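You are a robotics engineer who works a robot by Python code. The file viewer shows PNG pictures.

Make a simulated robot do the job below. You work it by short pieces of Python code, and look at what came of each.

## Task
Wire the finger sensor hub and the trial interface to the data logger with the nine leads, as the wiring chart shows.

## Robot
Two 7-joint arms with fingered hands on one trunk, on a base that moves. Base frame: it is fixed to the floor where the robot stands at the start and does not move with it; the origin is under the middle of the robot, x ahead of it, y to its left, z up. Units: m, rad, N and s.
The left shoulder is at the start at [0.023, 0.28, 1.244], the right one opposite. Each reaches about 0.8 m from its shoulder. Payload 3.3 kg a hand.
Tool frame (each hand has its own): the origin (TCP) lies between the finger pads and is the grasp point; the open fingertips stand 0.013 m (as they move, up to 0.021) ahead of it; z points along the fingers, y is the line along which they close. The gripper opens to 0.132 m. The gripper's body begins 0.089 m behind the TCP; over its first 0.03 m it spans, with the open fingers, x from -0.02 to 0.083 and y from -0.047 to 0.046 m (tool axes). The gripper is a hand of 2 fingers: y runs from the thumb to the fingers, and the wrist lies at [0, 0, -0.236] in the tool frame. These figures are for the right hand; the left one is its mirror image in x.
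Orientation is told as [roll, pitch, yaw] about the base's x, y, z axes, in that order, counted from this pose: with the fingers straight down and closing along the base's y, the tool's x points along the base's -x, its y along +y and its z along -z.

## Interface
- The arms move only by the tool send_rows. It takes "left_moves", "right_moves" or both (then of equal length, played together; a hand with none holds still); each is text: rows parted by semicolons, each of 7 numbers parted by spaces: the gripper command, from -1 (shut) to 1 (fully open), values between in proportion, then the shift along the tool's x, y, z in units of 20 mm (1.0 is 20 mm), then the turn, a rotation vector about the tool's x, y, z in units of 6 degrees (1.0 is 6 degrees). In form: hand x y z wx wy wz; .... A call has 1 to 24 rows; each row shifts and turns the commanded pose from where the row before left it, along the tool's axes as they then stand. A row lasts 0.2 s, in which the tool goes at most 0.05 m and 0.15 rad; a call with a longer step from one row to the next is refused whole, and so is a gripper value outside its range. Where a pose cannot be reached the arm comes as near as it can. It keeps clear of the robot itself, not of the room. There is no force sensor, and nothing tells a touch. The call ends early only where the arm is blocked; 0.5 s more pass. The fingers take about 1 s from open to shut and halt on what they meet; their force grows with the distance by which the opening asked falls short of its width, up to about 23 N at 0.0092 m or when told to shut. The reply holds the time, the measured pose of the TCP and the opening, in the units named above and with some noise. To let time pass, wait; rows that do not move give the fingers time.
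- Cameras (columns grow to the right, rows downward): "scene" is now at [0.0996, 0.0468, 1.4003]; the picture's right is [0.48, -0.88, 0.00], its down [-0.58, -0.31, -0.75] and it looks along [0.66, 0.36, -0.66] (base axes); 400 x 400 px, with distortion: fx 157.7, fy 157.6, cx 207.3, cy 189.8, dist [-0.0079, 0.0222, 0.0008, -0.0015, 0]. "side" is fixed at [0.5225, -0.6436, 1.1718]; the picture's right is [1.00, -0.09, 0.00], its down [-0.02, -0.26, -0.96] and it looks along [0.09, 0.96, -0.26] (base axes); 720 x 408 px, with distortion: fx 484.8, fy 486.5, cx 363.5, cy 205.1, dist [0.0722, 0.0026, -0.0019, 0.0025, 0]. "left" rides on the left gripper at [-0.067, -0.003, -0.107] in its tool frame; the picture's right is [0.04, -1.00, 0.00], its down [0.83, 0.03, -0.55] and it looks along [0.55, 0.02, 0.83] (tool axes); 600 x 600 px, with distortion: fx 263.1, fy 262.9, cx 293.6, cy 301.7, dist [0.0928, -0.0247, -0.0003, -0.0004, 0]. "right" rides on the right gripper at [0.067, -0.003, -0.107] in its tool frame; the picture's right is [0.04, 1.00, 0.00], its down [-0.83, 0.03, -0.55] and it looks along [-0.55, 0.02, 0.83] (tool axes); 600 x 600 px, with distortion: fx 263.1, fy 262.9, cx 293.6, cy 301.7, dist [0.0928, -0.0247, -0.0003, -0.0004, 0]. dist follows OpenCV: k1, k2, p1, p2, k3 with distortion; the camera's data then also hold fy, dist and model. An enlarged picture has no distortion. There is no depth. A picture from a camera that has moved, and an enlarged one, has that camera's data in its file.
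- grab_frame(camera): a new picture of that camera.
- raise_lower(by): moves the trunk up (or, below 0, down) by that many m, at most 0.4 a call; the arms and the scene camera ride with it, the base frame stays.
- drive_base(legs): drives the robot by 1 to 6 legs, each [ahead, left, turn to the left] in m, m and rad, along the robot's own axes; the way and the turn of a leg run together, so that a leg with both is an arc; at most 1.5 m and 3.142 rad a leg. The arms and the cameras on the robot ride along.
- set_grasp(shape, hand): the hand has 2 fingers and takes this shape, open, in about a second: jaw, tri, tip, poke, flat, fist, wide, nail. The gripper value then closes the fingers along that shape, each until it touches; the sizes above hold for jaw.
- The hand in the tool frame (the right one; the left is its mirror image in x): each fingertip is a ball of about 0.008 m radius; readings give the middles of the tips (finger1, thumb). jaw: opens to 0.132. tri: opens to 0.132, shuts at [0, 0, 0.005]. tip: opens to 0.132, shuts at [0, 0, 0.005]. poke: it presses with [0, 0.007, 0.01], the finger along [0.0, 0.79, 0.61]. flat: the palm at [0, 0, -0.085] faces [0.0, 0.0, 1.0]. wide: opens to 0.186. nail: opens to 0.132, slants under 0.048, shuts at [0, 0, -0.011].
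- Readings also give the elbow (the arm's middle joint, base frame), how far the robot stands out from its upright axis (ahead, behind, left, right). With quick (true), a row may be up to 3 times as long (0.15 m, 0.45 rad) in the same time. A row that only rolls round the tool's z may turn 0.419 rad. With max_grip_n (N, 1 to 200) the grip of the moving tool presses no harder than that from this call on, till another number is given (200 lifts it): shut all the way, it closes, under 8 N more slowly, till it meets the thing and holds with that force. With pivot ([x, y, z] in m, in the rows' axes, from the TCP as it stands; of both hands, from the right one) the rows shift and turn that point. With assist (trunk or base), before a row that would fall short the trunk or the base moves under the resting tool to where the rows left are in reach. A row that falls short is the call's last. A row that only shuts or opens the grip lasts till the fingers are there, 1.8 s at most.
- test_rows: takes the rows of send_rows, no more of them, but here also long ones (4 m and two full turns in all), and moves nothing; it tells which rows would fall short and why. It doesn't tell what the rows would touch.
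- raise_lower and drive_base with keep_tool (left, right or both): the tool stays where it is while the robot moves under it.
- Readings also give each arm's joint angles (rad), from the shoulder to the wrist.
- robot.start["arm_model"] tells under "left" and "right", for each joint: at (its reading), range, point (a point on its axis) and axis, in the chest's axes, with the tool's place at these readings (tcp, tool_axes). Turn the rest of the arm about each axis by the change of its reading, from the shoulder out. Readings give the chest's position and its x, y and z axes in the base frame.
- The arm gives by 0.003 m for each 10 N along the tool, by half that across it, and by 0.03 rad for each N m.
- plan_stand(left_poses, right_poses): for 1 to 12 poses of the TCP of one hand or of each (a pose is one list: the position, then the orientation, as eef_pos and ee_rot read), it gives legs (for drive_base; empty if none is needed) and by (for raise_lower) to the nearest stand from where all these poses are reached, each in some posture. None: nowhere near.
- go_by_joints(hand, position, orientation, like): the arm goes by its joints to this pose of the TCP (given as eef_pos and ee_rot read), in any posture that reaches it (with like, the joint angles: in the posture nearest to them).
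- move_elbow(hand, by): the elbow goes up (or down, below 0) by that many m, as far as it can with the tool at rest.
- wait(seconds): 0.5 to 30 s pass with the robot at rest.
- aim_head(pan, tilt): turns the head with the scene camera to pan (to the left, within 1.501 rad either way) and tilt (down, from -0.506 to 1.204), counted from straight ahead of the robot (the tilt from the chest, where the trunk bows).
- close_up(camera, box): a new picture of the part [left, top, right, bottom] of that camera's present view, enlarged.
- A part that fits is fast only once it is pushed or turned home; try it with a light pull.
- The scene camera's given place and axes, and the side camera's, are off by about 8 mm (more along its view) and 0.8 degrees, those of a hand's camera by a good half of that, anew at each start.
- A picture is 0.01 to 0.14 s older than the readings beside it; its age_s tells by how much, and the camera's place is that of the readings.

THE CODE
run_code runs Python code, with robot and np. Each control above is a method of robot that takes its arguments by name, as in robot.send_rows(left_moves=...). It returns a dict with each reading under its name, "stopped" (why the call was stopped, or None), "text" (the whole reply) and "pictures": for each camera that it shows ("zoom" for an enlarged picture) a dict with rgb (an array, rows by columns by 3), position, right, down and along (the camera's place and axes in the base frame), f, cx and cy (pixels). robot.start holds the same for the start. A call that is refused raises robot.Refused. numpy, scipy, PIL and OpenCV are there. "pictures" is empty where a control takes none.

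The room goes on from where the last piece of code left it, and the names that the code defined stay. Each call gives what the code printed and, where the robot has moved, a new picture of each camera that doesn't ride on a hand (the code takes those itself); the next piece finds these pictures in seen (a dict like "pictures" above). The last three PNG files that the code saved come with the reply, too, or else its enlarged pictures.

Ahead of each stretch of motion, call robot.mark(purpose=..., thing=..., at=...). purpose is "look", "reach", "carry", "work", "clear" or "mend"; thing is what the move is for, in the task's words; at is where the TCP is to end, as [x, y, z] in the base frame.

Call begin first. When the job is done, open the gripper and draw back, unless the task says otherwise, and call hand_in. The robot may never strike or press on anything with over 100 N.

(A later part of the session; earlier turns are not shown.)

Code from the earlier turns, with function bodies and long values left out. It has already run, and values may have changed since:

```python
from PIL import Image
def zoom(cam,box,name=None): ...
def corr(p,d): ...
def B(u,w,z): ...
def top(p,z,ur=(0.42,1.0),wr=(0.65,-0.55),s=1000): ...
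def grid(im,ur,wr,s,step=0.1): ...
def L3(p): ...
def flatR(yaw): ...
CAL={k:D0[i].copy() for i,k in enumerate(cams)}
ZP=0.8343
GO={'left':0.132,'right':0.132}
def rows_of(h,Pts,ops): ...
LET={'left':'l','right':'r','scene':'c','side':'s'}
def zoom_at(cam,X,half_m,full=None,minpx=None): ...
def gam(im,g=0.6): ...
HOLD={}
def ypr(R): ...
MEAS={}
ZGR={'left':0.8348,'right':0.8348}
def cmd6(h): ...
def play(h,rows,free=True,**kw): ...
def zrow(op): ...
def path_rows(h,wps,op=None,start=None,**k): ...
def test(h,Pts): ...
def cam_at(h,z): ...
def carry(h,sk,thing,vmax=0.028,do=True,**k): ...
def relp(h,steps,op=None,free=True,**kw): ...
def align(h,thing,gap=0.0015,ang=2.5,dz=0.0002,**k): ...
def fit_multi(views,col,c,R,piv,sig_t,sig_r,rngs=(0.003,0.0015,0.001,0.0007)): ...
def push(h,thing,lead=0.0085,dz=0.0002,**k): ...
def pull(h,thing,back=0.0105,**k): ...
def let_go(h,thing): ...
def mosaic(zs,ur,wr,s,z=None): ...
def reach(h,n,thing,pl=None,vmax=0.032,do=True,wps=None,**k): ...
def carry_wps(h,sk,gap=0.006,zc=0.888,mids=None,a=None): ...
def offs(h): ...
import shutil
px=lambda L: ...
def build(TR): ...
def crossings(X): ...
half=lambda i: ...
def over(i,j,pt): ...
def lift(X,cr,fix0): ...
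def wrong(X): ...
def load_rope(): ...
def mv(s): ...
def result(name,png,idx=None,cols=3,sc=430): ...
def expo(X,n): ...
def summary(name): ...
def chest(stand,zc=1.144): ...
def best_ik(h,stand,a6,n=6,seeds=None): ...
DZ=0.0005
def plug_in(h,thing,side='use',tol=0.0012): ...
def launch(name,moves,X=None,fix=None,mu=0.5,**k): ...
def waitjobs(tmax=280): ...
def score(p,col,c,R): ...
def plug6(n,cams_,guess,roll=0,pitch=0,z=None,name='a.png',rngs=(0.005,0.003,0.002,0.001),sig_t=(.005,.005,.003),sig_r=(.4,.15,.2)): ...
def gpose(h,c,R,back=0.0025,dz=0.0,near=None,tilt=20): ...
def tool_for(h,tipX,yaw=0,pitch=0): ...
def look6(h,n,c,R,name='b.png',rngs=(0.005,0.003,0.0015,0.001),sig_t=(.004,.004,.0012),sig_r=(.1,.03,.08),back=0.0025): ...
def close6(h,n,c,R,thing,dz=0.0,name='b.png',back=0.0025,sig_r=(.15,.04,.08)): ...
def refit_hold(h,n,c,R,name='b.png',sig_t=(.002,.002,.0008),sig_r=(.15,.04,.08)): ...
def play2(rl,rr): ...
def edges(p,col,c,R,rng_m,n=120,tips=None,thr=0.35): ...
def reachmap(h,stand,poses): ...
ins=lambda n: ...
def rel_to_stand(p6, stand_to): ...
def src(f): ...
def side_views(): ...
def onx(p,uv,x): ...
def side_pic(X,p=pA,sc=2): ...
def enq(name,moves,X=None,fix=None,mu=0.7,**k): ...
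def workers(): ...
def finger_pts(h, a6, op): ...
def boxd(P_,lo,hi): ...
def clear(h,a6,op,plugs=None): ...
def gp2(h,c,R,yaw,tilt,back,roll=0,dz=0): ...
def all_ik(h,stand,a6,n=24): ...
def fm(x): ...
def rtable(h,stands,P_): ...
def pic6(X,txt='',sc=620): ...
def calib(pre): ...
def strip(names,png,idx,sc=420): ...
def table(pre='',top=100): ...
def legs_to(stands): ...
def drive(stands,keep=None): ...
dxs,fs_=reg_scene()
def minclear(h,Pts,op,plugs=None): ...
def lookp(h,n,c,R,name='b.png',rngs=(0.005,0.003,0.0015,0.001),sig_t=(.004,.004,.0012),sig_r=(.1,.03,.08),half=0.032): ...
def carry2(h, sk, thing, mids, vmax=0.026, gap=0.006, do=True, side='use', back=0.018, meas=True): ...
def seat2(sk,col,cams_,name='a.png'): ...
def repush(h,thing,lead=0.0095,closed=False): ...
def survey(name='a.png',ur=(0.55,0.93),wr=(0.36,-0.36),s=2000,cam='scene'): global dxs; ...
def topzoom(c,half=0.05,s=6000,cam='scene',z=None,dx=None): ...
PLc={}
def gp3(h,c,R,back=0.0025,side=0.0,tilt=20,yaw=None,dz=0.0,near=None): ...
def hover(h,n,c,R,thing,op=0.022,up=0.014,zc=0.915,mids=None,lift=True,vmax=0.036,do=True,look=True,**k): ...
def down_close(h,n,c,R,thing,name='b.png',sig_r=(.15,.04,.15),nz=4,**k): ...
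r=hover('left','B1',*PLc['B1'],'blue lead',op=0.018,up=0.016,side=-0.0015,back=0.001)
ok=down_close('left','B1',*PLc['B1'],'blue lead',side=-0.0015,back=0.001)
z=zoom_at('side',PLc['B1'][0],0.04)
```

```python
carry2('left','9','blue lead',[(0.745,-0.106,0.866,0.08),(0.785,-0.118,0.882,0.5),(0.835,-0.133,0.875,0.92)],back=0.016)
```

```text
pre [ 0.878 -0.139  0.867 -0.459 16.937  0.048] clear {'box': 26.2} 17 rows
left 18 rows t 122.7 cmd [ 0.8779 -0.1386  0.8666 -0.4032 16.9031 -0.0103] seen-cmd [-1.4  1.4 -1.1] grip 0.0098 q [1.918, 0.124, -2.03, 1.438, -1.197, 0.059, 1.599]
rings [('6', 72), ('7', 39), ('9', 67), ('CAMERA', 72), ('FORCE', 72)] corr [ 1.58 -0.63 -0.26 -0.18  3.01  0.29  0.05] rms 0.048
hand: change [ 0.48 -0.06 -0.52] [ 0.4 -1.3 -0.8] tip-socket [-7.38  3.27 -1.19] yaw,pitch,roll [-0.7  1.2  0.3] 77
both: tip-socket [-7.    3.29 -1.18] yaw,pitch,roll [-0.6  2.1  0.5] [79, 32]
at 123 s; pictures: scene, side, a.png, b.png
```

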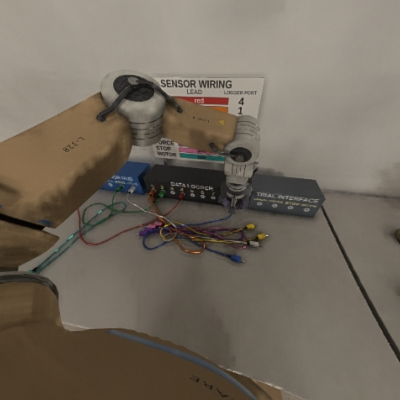

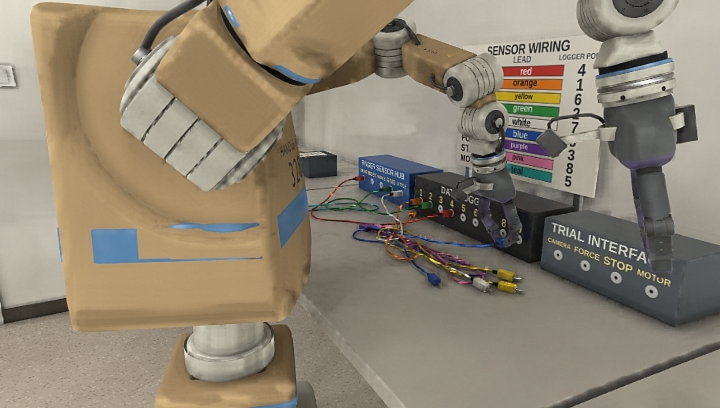

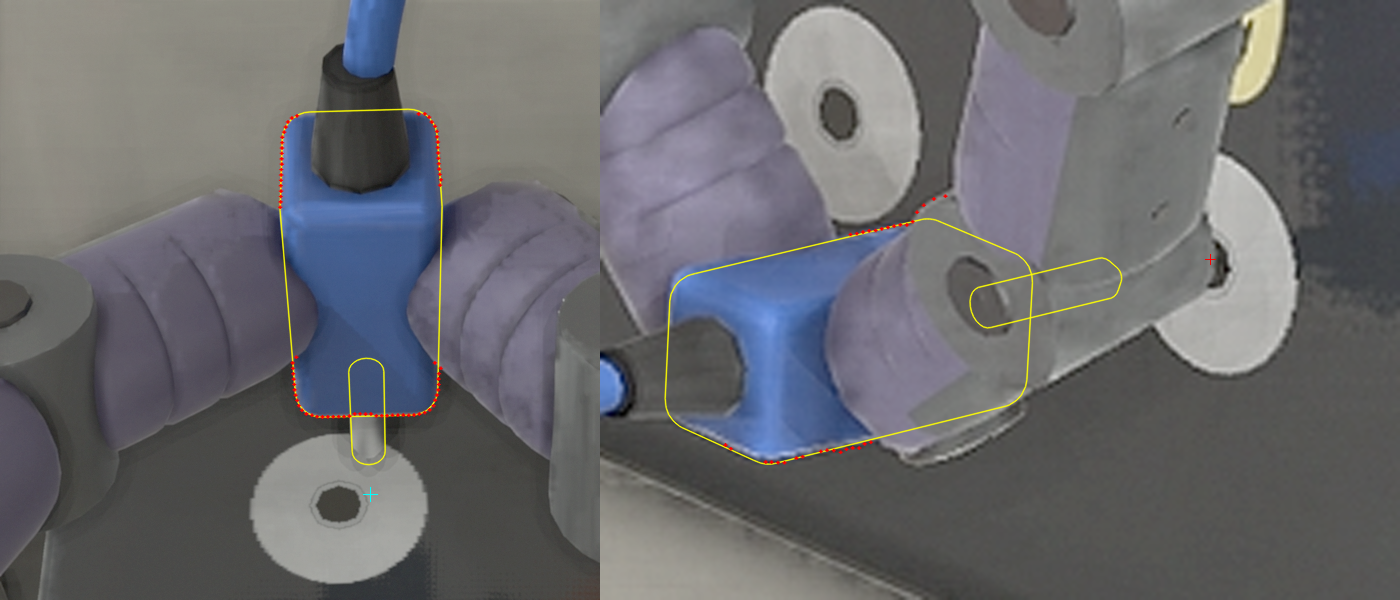

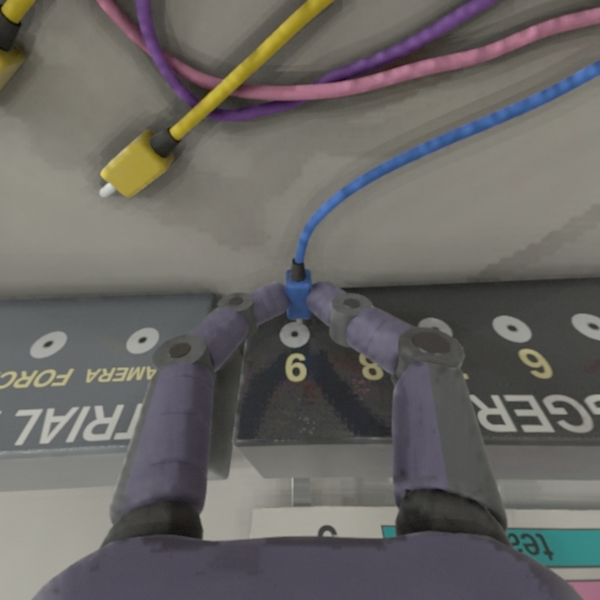

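```python
def plug_in(h,thing,side='use',tol=0.0012,lead=0.0097):
    o=offs(h)
    if np.hypot(o[1],o[2]-DZ)>0.0008 or o[0]<-0.008 or np.abs(ypr(MEAS[h]['R'])[:2]).max()>3.5:
        align(h,thing,side=side,gap=0.002,dz=DZ,ang=3.0); shutil.copy('a.png','c.png'); o=offs(h)
    if np.hypot(o[1],o[2]-DZ)>tol: print('not centred',o*1000); return False
    push(h,thing,side=side,dz=DZ,lead=lead); o=offs(h)
    if o[0]<0.0124: print('not home',o*1000); return False
    dep=pull(h,thing,back=lead+0.0018,pics=False,side=side)
    if dep<0.0122: print('came loose',dep); return False
    let_go(h,thing); seat2(MEAS[h]['sk'],HOLD[h]['n'][0],[('side',None)],None); return True
ok=plug_in('left','blue lead'); print(ok)
z=zoom('side',[310,195,550,320]); Image.fromarray(gam(z['rgb'],0.8)).resize((1440,822),Image.LANCZOS).save('c.png')
```

```text
align [ 5.   -3.29  1.68] [0. 0. 0.]
left 2 rows t 123.3 cmd [ 0.8829 -0.1415  0.8679 -0.3836 16.8607 -0.0399] seen-cmd [-0.2  1.6 -1.5] grip 0.0098 q [1.915, 0.108, -2.035, 1.393, -1.196, 0.075, 1.574]
rings [('6', 72), ('7', 56), ('9', 55), ('CAMERA', 72), ('FORCE', 72)] corr [ 1.07 -0.36 -0.62 -0.29  1.67 -1.76  0.05] rms 0.051000000000000004
hand: change [-0.13  0.02  0.1 ] [-0.2  0.7 -0.1] tip-socket [-2.12 -0.21 -0.04] yaw,pitch,roll [-0.6  1.3  0.3] 78
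both: tip-socket [-2.06 -0.19  0.04] yaw,pitch,roll [-0.6  1.7  0.4] [79, 38]
left 7 rows t 124.9 cmd [ 0.9082 -0.1416  0.8689 -0.3836 16.8607 -0.0399] seen-cmd [-8.6 -0.2 -0.8] grip 0.0102 q [1.899, 0.073, -2.065, 1.246, -1.18, 0.14, 1.47]
rings [('6', 72), ('7', 72), ('8', 36), ('CAMERA', 72), ('FORCE', 72)] corr [ 1.24 -0.96 -0.57 -1.1   1.52 -2.28  0.06] rms 0.056999999999999995
hand: change [-2.07  0.31  0.69] [1.1 0.4 1.2] tip-socket [12.94  0.04  1.  ] yaw,pitch,roll [0.5 0.6 1.7] 86
both: tip-socket [13.54  0.1   0.73] yaw,pitch,roll [0.6 1.2 2.2] [86, 40]
left 3 rows t 125.6 cmd [ 0.8967 -0.1416  0.8689 -0.3836 16.8607 -0.0399] seen-cmd [ 1.6  0.5 -1. ] grip 0.0101 q [1.904, 0.089, -2.047, 1.299, -1.189, 0.105, 1.506]
rings [('6', 72), ('7', 72), ('CAMERA', 72), ('FORCE', 72)] corr [ 0.83  0.55 -0.21 -0.04  0.89 -1.32  0.05] rms 0.048
hand: change [ 0.36 -0.04  0.57] [-0.4  1.  -0.2] tip-socket [12.8   0.08  1.11] yaw,pitch,roll [0.6 0.9 1.7] 82
both: tip-socket [13.46  0.1   0.98] yaw,pitch,roll [0.6 2.  1.9] [85, 33]
left 2 rows t 126.8 cmd [ 0.897  -0.142   0.8692 -0.3822 16.8413 -0.0659] seen-cmd [ 0.9 -1.4  1. ] grip 0.0289 q [1.908, 0.093, -2.046, 1.306, -1.19, 0.103, 1.51]
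seated 9 centre-socket [-14.65   0.12   0.58] ypr [-0.4  0.7  1.5] 137
seated 9 ['side'] [-14.56  -0.12   0.12] ypr [-0.4 -0.3  6.3] [104]
True
at 127 s; pictures: scene, side, a.png, b.png, c.png
```

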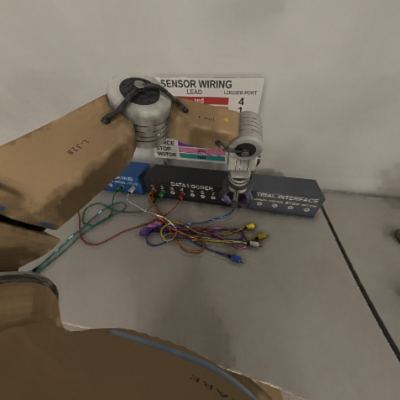

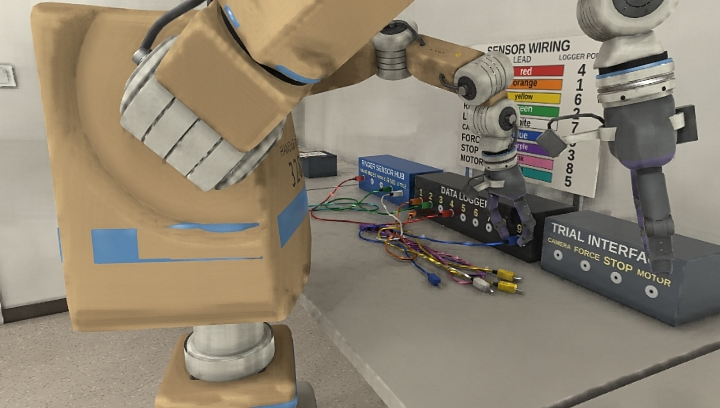

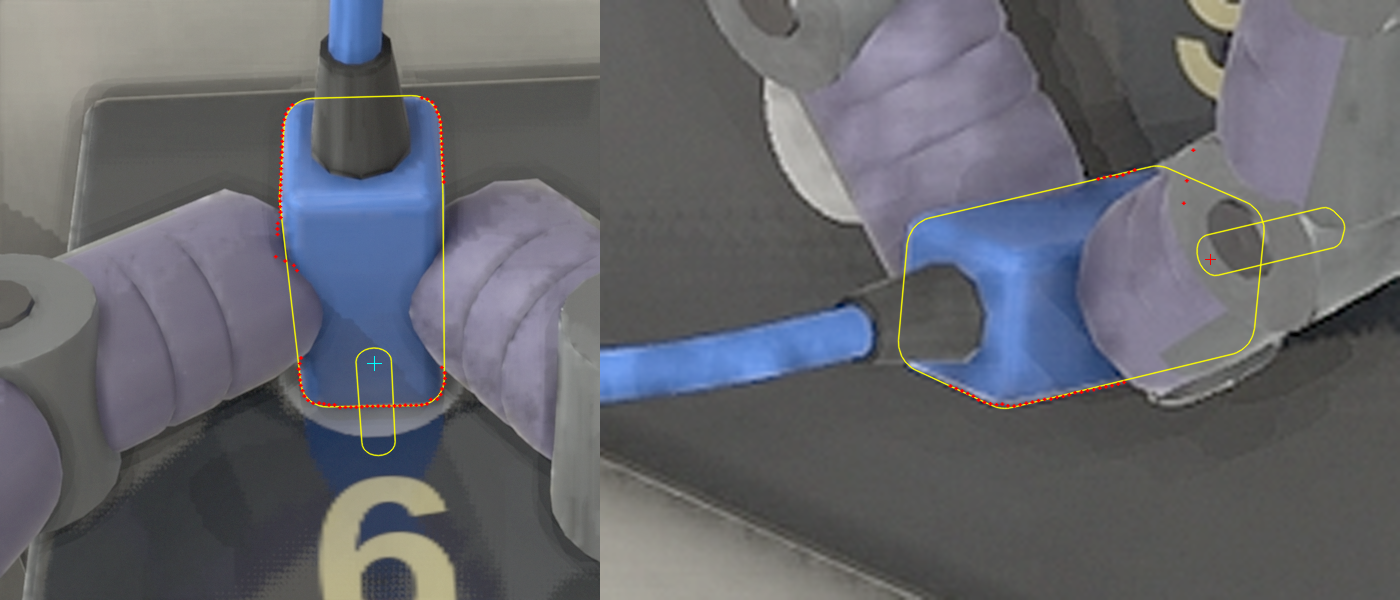

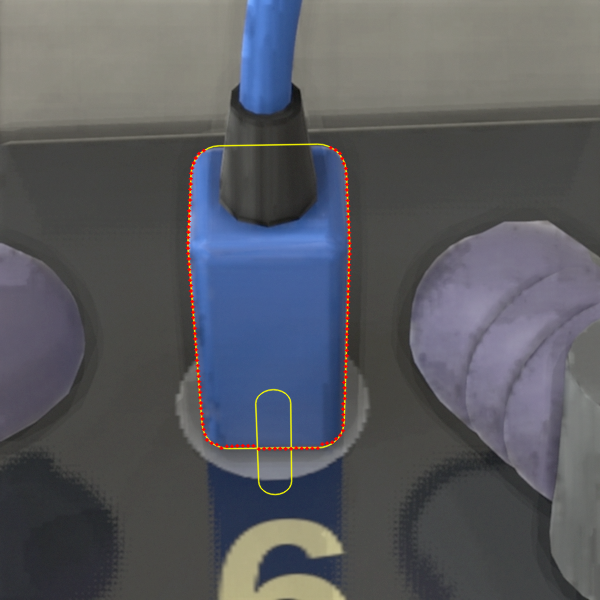

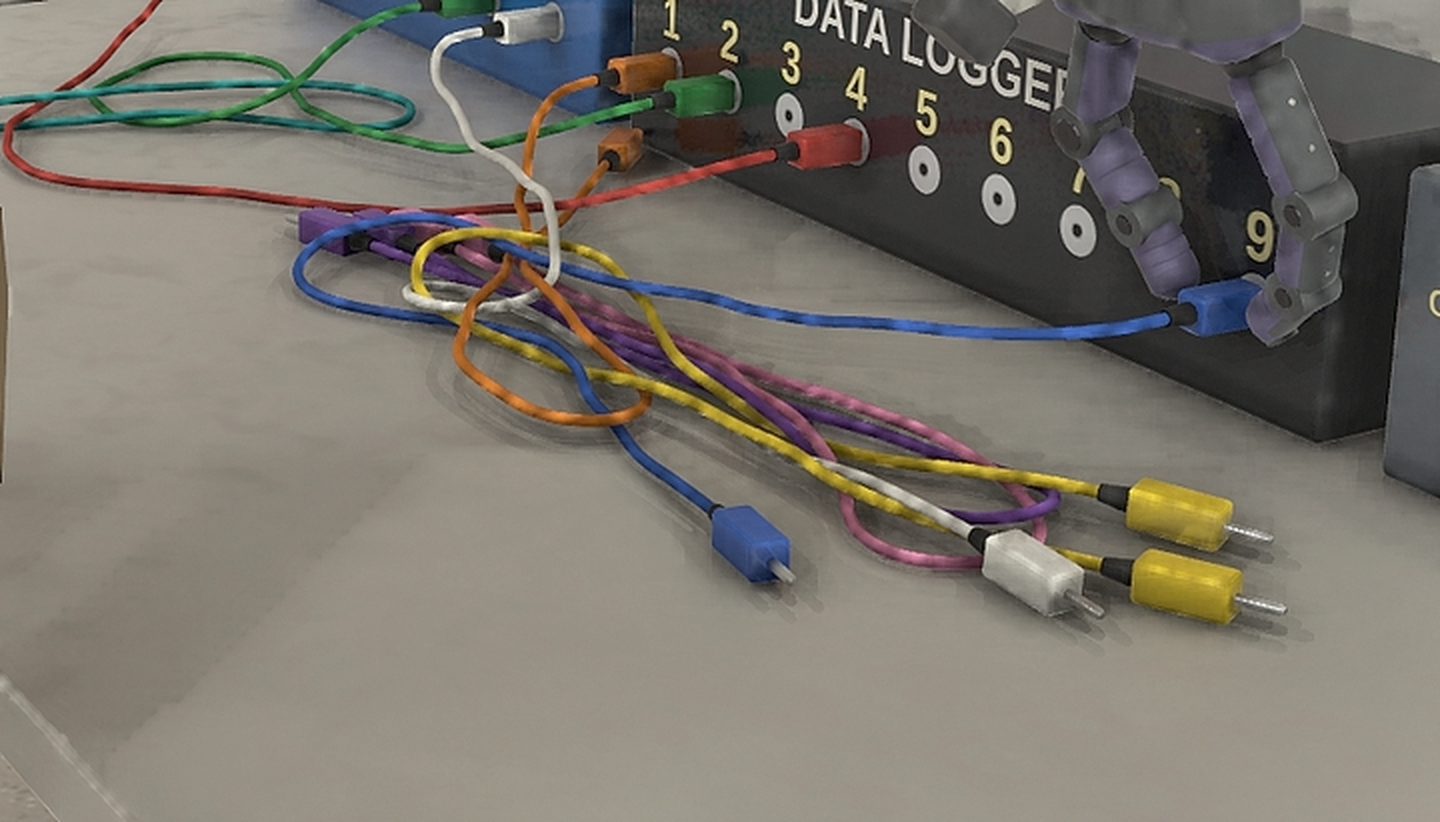

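```python
survey()
for n,g_,z_ in (('W1',(0.764,-0.213,-88),ZP),('Y2',(0.796,-0.238,-63),ZP),('B2',(0.704,-0.158,-98),ZP)):
    PLc[n]=plug6(n,[('side',None),('scene',dxs)],g_,z=z_,name=None)
Image.fromarray(np.hstack([topzoom((0.778,-0.215)),topzoom((0.75,0.11),0.075,4000)])).save('b.png')
```

```text
scene reg 9 [-0.5  0.4 -0.2 -0.9 -1.1  0.6]
W1 [ 0.7603 -0.2142  0.8324] dz 0.8 ypr [-86.5  -5.7  -0.6] [150, 140]
Y2 [ 0.7933 -0.2395  0.8311] dz -0.5 ypr [-62.6  -0.1   1.5] [151, 138]
B2 [ 0.7034 -0.1594  0.8312] dz -0.4 ypr [-99.6  -0.9  -1.4] [147, 160]
Traceback (most recent call last):
  File "code138", line 4, in <module>
    Image.fromarray(np.hstack([topzoom((0.778,-0.215)),topzoom((0.75,0.11),0.075,4000)])).save('b.png')
                    ~~~~~~~~~^^^^^^^^^^^^^^^^^^^^^^^^^^^^^^^^^^^^^^^^^^^^^^^^^^^^^^^^^^^
ValueError: all the input array dimensions except for the concatenation axis must match exactly, but along dimension 0, the array at index 0 has size 601 and the array at index 1 has size 600
at 127 s; pictures: a.png
```

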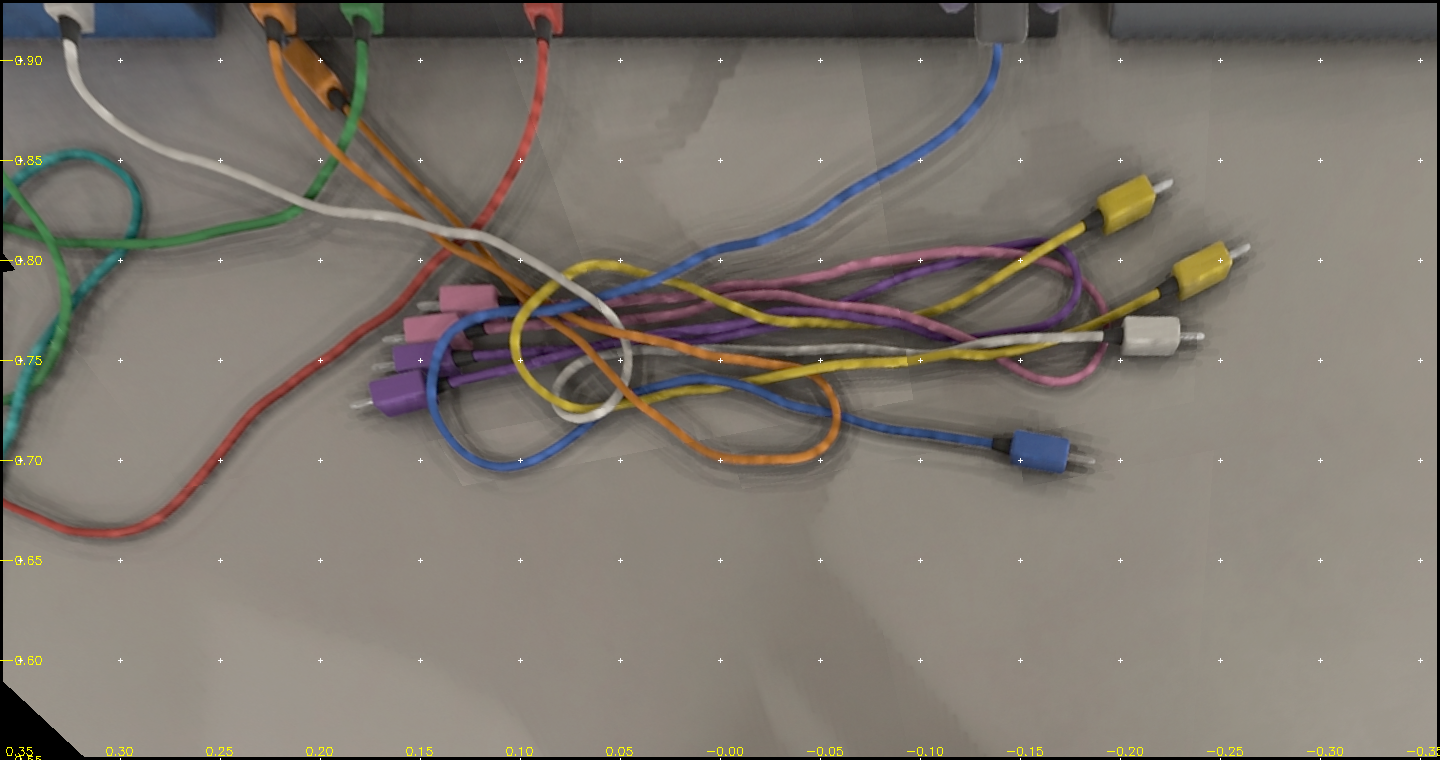

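```python
r=hover('left','W1',*PLc['W1'],'white lead',op=0.018,up=0.016,side=-0.0012,back=0.0015,zc=0.905)
if r: PLc['W1']=r
```

```text
grasp [  0.76   -0.211   0.835 -86.511  14.273   0.   ] clear {'box': 17.1, '9': 12.0} 14 rows
left 15 rows t 130.1 cmd [  0.7596  -0.2113   0.8516 -86.5775  14.1719  -0.0393] seen-cmd [-2.1  0.4  2.6] grip 0.0172 q [1.951, 0.122, -2.061, 1.681, -0.855, 0.201, 0.382]
plug [ 0.762  -0.2144  0.8329] moved [ 1.8 -0.2  0.5] dz 1.3 ypr [-87.3  -3.8   0.1] 134
at 130 s; pictures: scene, side, b.png
```

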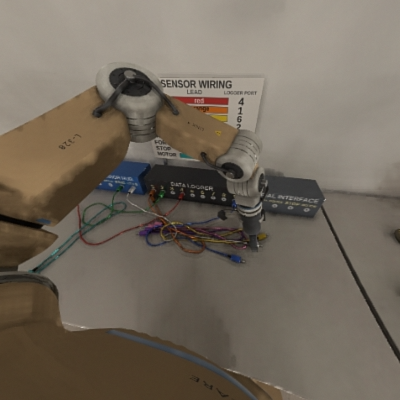

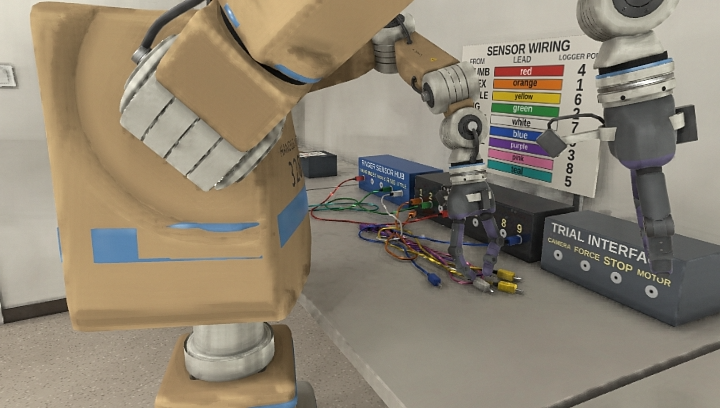

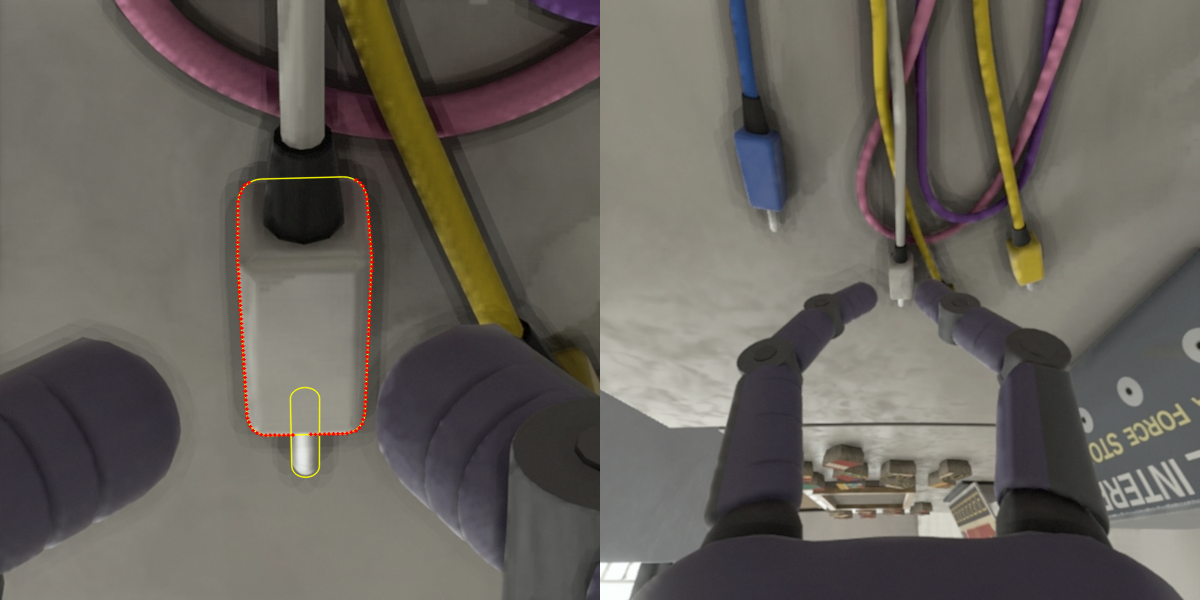

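```python
ok=down_close('left','W1',*PLc['W1'],'white lead',side=-0.0012,back=0.0015); print(ok)
z=zoom_at('side',PLc['W1'][0],0.04); Image.fromarray(gam(z['rgb'],0.7)).save('a.png')
```

```text
step [  2.4  -0.3 -16.5] [0. 0. 0.]
left 6 rows t 132.2 cmd [  0.7618  -0.2115   0.8354 -86.5988  14.1461  -0.0258] seen-cmd [-0.6  0.3  1. ] grip 0.008 q [1.913, 0.117, -2.079, 1.66, -0.838, 0.171, 0.361]
held W1 ypr [-87.5  -7.2   1.6] dz 1.4 pad in plug frame [-2.4 -0.9  0.9] 76
True
at 132 s; pictures: scene, side, b.png, a.png
```

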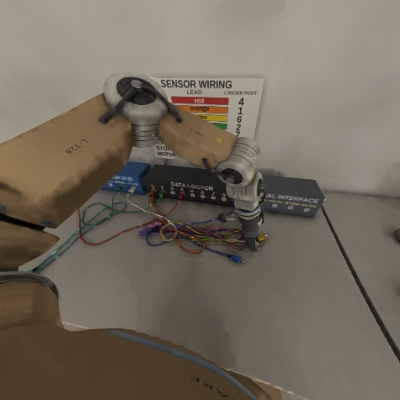

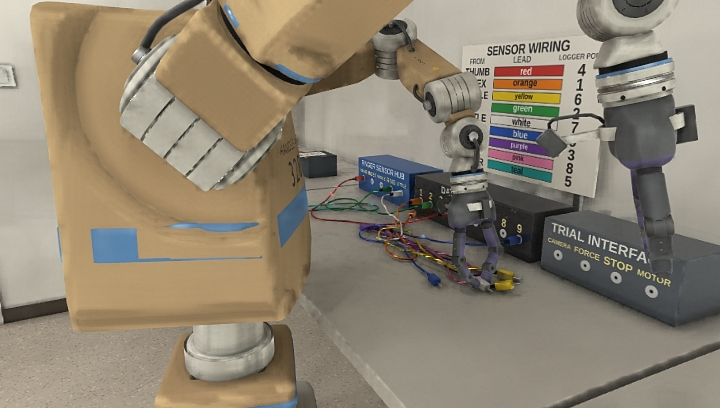

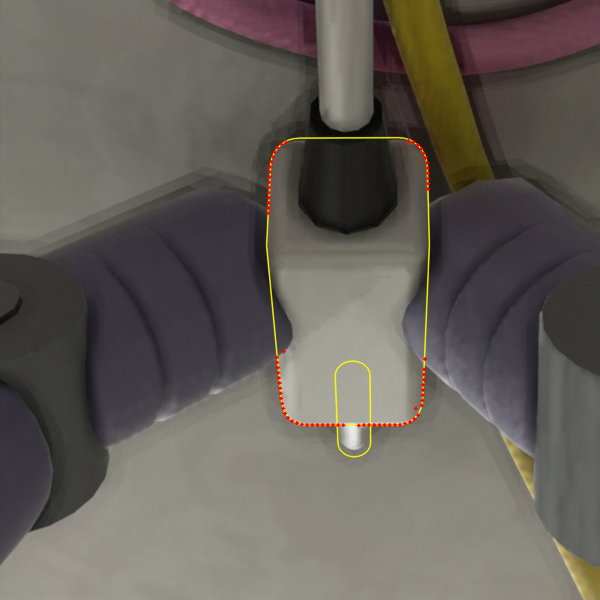

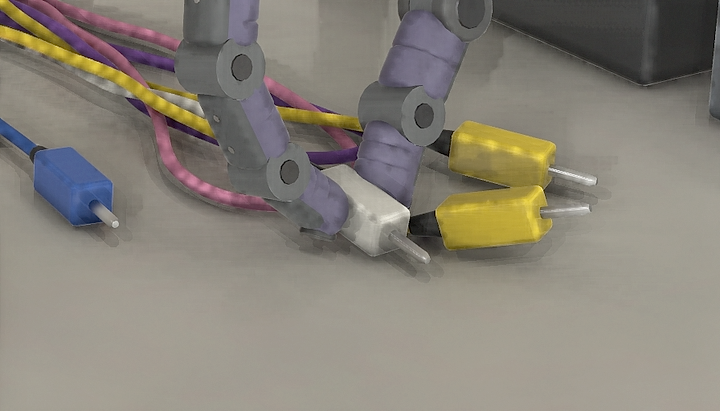

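```python
carry2('left','7','white lead',[(0.764,-0.209,0.866,0.04),(0.795,-0.155,0.888,0.45),(0.838,-0.075,0.884,0.92)],back=0.014)
```

```text
pre [ 0.876 -0.054  0.866  0.881 21.328  0.034] clear {'box': 27.9} 15 rows
left 16 rows t 135.8 cmd [ 0.8771 -0.0539  0.8656  0.8131 21.2858  0.0906] seen-cmd [ 2.1 -0.3 -2.4] grip 0.0074 q [1.988, 0.377, -2.098, 1.796, -1.169, -0.115, 1.686]
rings [('4', 45), ('5', 43), ('7', 58)] corr [ 2.42  0.84 -2.03 -1.31  1.61 -2.28  0.03] rms 0.054
hand: change [-0.25 -0.14  0.3 ] [0.7 0.4 0.9] tip-socket [-5.37  2.27 -1.64] yaw,pitch,roll [ 0.9 -0.4  2.6] 74
both: tip-socket [-4.78  2.27 -1.98] yaw,pitch,roll [ 0.9 -0.3  2.6] [71, 46]
at 136 s; pictures: scene, side, a.png, b.png
```

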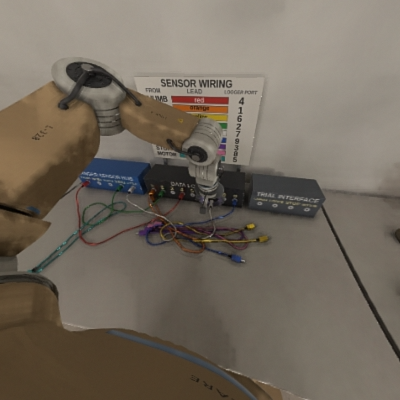

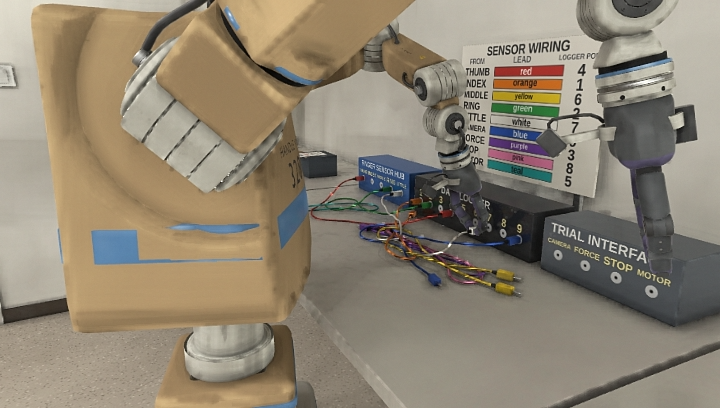

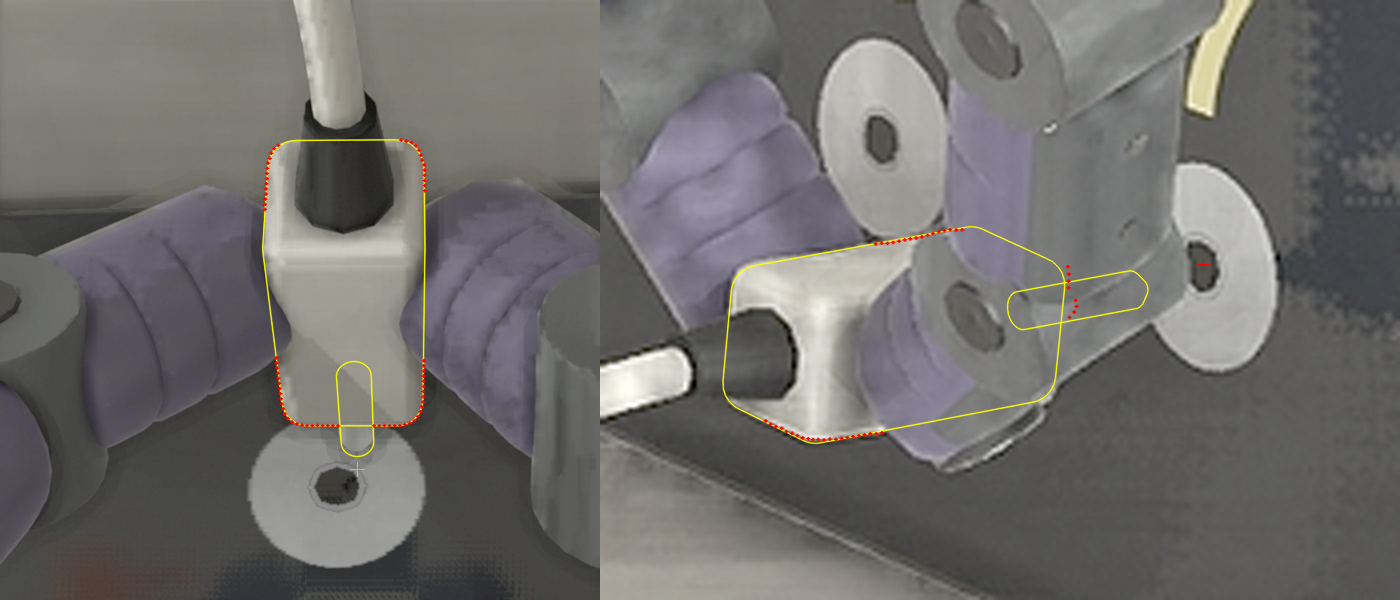

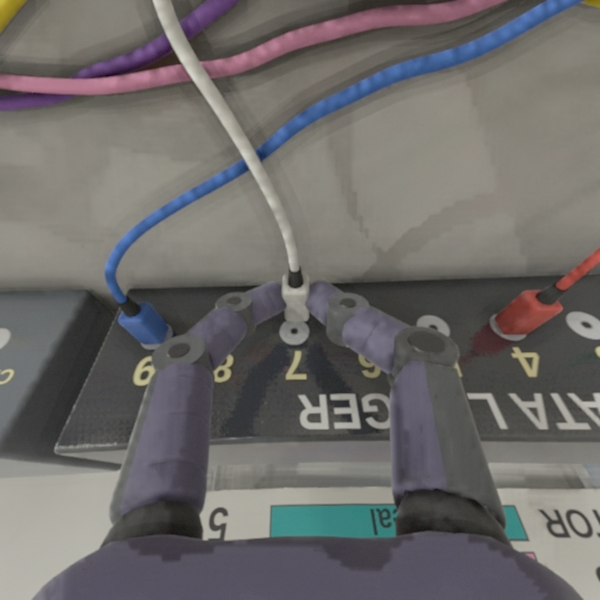

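```python
ok=plug_in('left','white lead'); print(ok); survey('c.png')
```

```text
align [ 2.78 -2.27  2.48] [ 0.  0. -0.]
left 2 rows t 136.7 cmd [ 0.8802 -0.0564  0.8678  0.7704 21.2567  0.1297] seen-cmd [ 1.2 -0.6 -0.7] grip 0.0074 q [1.988, 0.372, -2.094, 1.777, -1.171, -0.105, 1.676]
rings [('4', 44), ('5', 57), ('7', 51), ('9', 38)] corr [ 2.18 -0.57 -0.03 -0.28  2.54 -0.67  0.04] rms 0.063
hand: change [-0.39  0.01  0.17] [0.3 0.  0.1] tip-socket [-2.27  0.19  0.55] yaw,pitch,roll [ 1.  -0.4  2.9] 76
both: tip-socket [-2.02  0.15  0.34] yaw,pitch,roll [ 0.9 -0.5  2.8] [76, 47]
left 7 rows t 138.4 cmd [ 0.9054 -0.0561  0.8677  0.7704 21.2567  0.1297] seen-cmd [-7.7  0.  -1.7] grip 0.0075 q [1.969, 0.363, -2.105, 1.665, -1.148, -0.066, 1.576]
rings [('4', 45), ('5', 72), ('9', 40)] corr [ 1.46  0.01 -1.05 -0.51  0.04 -3.11  0.04] rms 0.051000000000000004
hand: change [-1.66  0.13  0.41] [ 0.2 -2.1  0.1] tip-socket [12.93  0.23  0.94] yaw,pitch,roll [0.7 1.1 3.1] 78
both: tip-socket [13.28  0.23  0.73] yaw,pitch,roll [0.7 1.2 3.2] [79, 51]
left 3 rows t 139.2 cmd [ 0.8939 -0.0561  0.8677  0.7704 21.2567  0.1297] seen-cmd [ 1.8  0.1 -0.5] grip 0.0074 q [1.976, 0.37, -2.096, 1.709, -1.161, -0.093, 1.614]
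rings [('4', 45), ('5', 72), ('7', 34), ('9', 40)] corr [ 1.17 -0.42  0.65  0.34  2.87 -1.41  0.04] rms 0.066
hand: change [0.82 0.   0.17] [-0.6  0.7 -0.7] tip-socket [12.81  0.12  0.97] yaw,pitch,roll [0.3 1.1 2.5] 78
both: tip-socket [13.26  0.08  0.85] yaw,pitch,roll [0.2 1.5 2.3] [77, 46]
left 2 rows t 140.3 cmd [ 0.8938 -0.0559  0.8674  0.7283 21.2428  0.1888] seen-cmd [-0.5  0.8 -1.2] grip 0.0276 q [1.976, 0.372, -2.096, 1.714, -1.162, -0.094, 1.618]
seated 7 centre-socket [-14.87  -0.01   0.61] ypr [0.2 0.6 2.3] 137
seated 7 ['side'] [-14.27  -0.02  -0.02] ypr [ 1.2 -0.6  5.7] [116]
True
scene reg 9 [ 0.   0.5 -0.1 -0.9 -1.8  0.6]
at 140 s; pictures: scene, side, a.png, b.png, c.png
```

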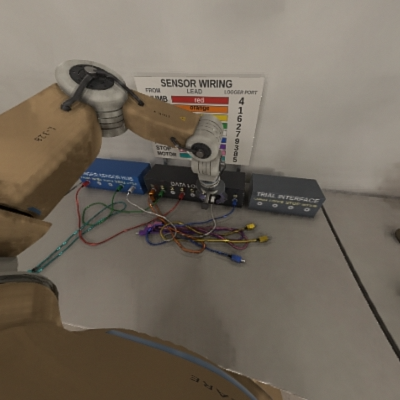

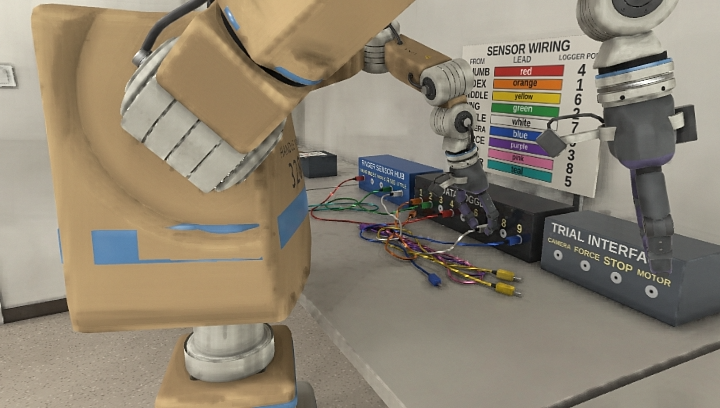

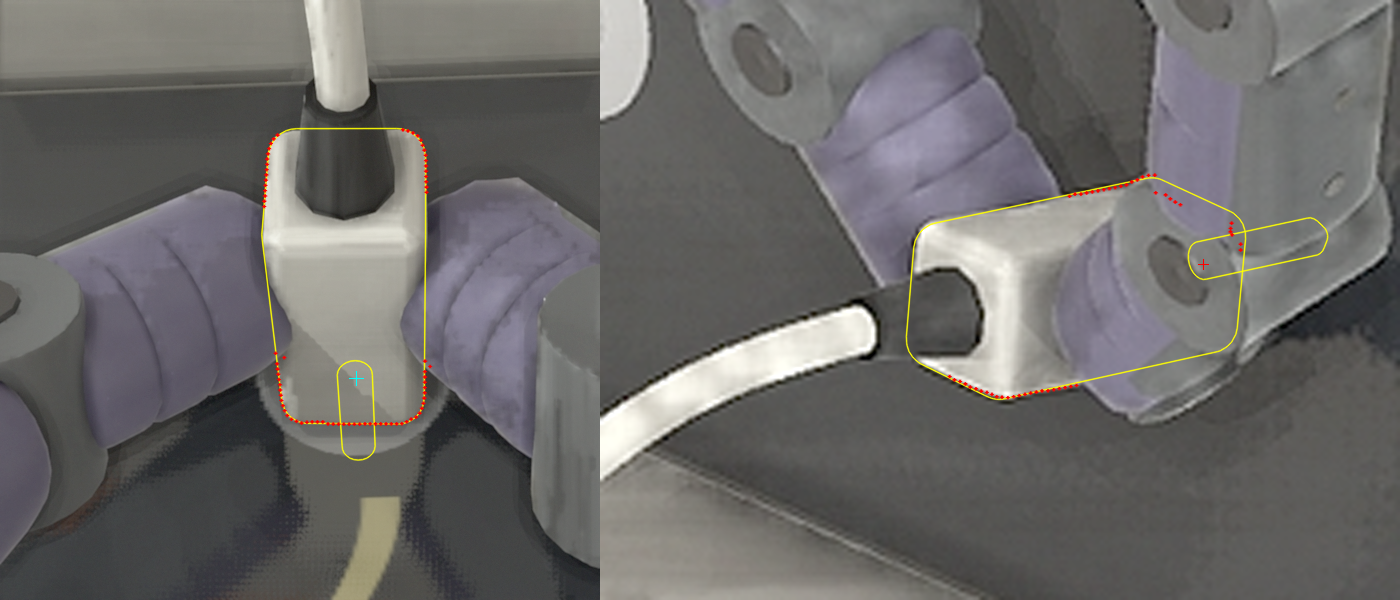

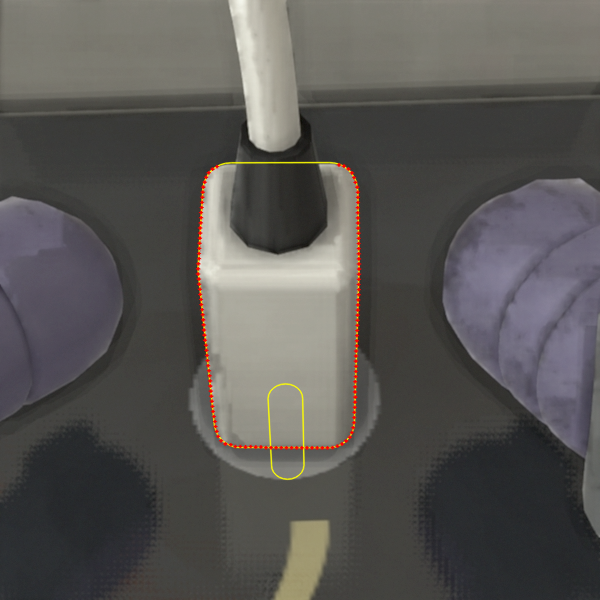

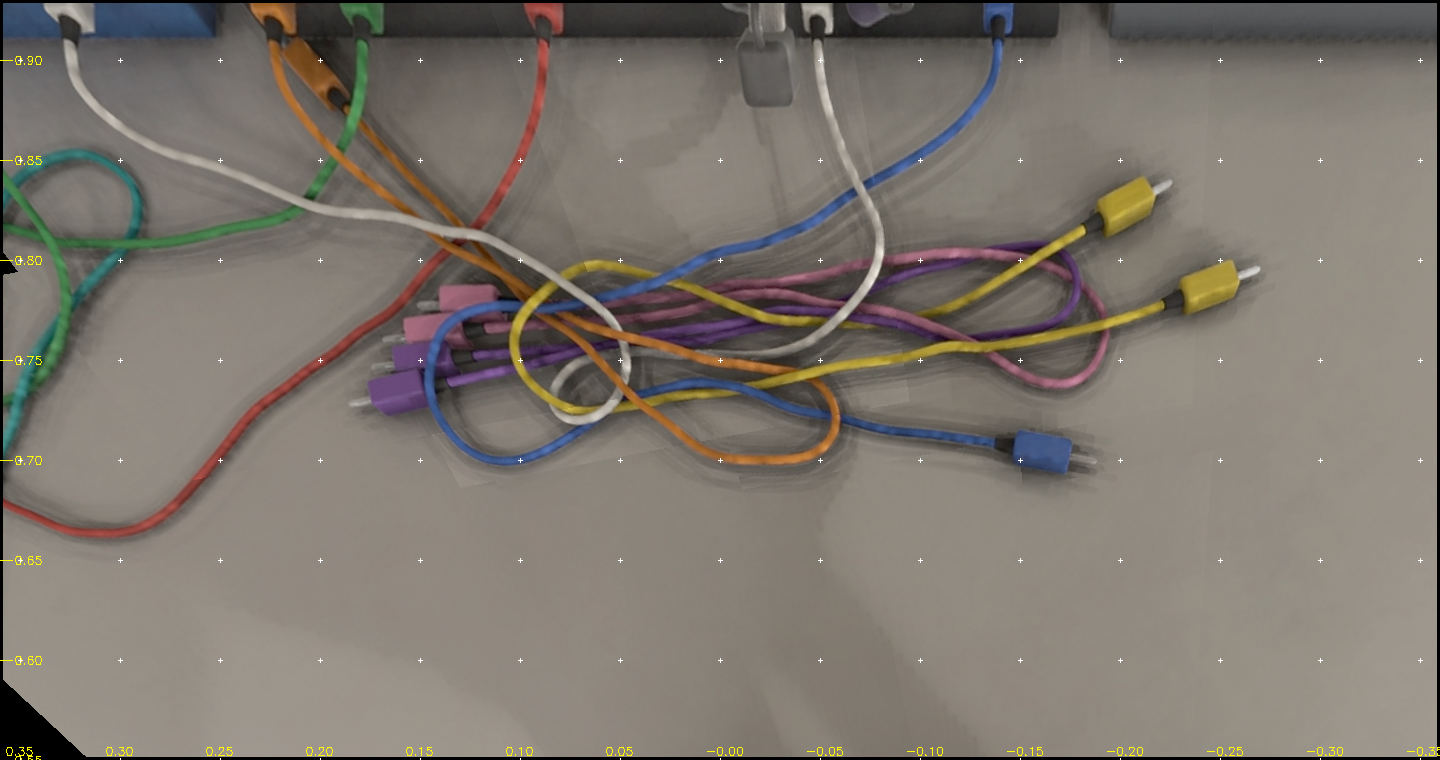

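```python
PLc['B2']=plug6('B2',[('side',None),('scene',dxs)],(0.7034,-0.1604,-99),name=None)
r=hover('left','B2',*PLc['B2'],'blue lead',op=0.025,up=0.010,zc=0.91)
if r: PLc['B2']=r
```

```text
B2 [ 0.7032 -0.1607  0.8313] dz -0.3 ypr [-99.4  -1.1  -0.7] [146, 160]
grasp [  0.705  -0.157   0.835 -99.377  18.906   0.   ] clear {'box': 21.8, '7': 13.0} 15 rows
left 16 rows t 143.9 cmd [  0.705   -0.1566   0.8447 -99.3594  18.9001   0.0345] seen-cmd [-0.3  1.9 -0.4] grip 0.0253 q [1.936, 0.372, -2.051, 2.066, -0.796, 0.024, 0.223]
plug [ 0.7042 -0.1614  0.8313] moved [ 1.1 -0.6  0. ] dz -0.2 ypr [-100.9    0.9    0.1] 138
at 144 s; pictures: scene, side, b.png
```

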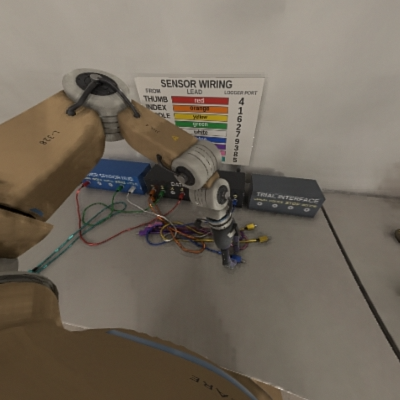

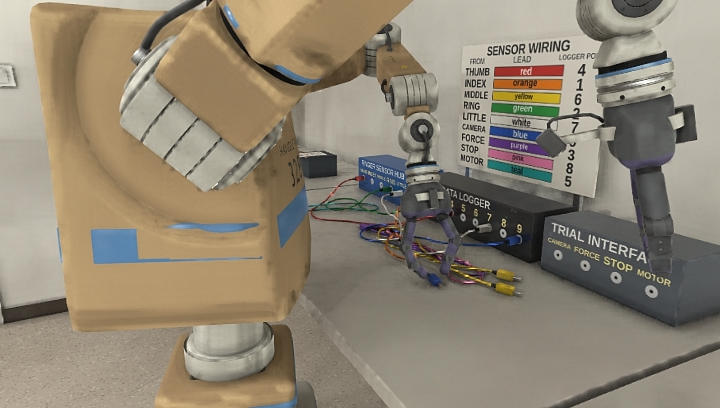

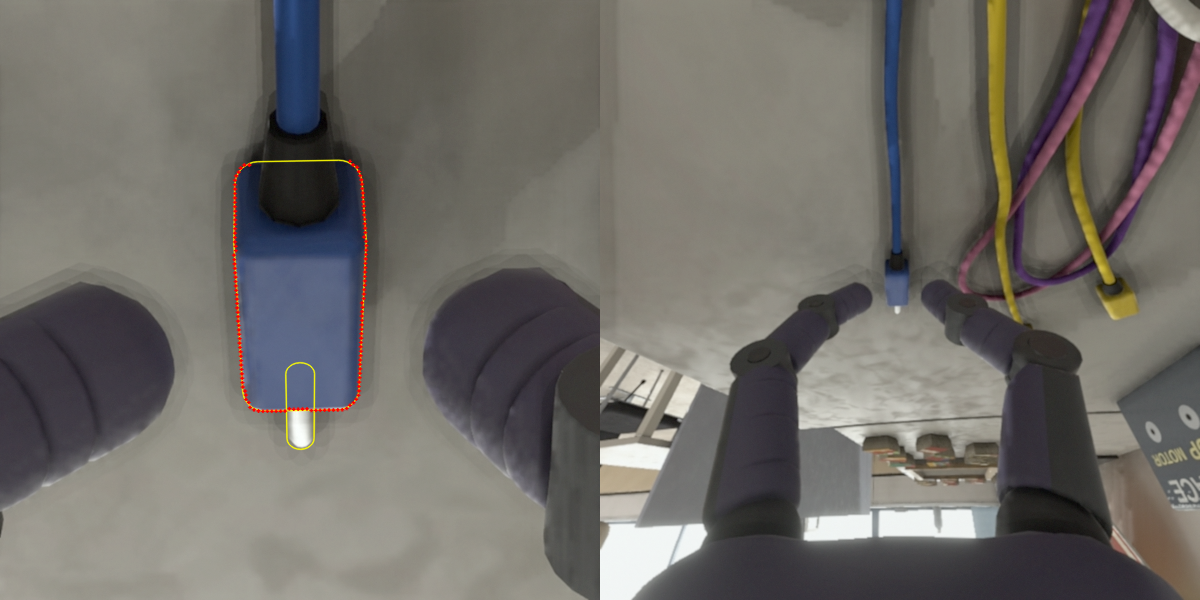

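```python
ok=down_close('left','B2',*PLc['B2'],'blue lead',back=0.003,name=None); print(ok)
if ok:
    carry2('left','CAMERA','blue lead',[(0.708,-0.170,0.858,0.03),(0.735,-0.240,0.876,0.25),(0.795,-0.258,0.884,0.62),(0.838,-0.241,0.876,0.94)],back=0.014,vmax=0.018)
    z=zoom('side',[310,195,550,320]); Image.fromarray(gam(z['rgb'],0.8)).resize((1440,822),Image.LANCZOS).save('c.png')
```

```text
step [ 1.3 -0.7 -9.9] [0. 0. 0.]
left 5 rows t 145.4 cmd [  0.7064  -0.1576   0.8348 -99.315   18.9108   0.0465] seen-cmd [ 0.1 -1.1  0. ] grip 0.0111 q [1.908, 0.363, -2.059, 2.047, -0.787, 0.005, 0.208]
held B2 ypr [-99.1   1.9   1.3] dz 0.11 pad in plug frame [-1.7 -1.4  2.1] 88
True
pre [ 0.877 -0.232  0.868 -0.156 16.984 -0.037] clear {'box': 27.3} 19 rows
left 20 rows t 150.6 cmd [ 0.8772 -0.2319  0.868  -0.1165 17.0317 -0.0268] seen-cmd [-0.4 -0.7  1.3] grip 0.0103 q [1.824, -0.251, -2.016, 0.859, -1.271, 0.176, 1.435]
rings [('8', 72), ('CAMERA', 67), ('STOP', 72), ('MOTOR', 72)] corr [ 2.65 -1.09  0.46 -0.47  1.12 -3.77  0.06] rms 0.063
hand: change [ 0.06  0.07 -0.37] [ 0.7 -1.7 -1.4] tip-socket [-6.75  1.07  0.51] yaw,pitch,roll [-1.2  1.8  1.9] 83
both: tip-socket [-6.72  1.09  0.42] yaw,pitch,roll [-1.1  1.6  1.9] [83, 17]
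at 151 s; pictures: scene, side, a.png, b.png, c.png
```

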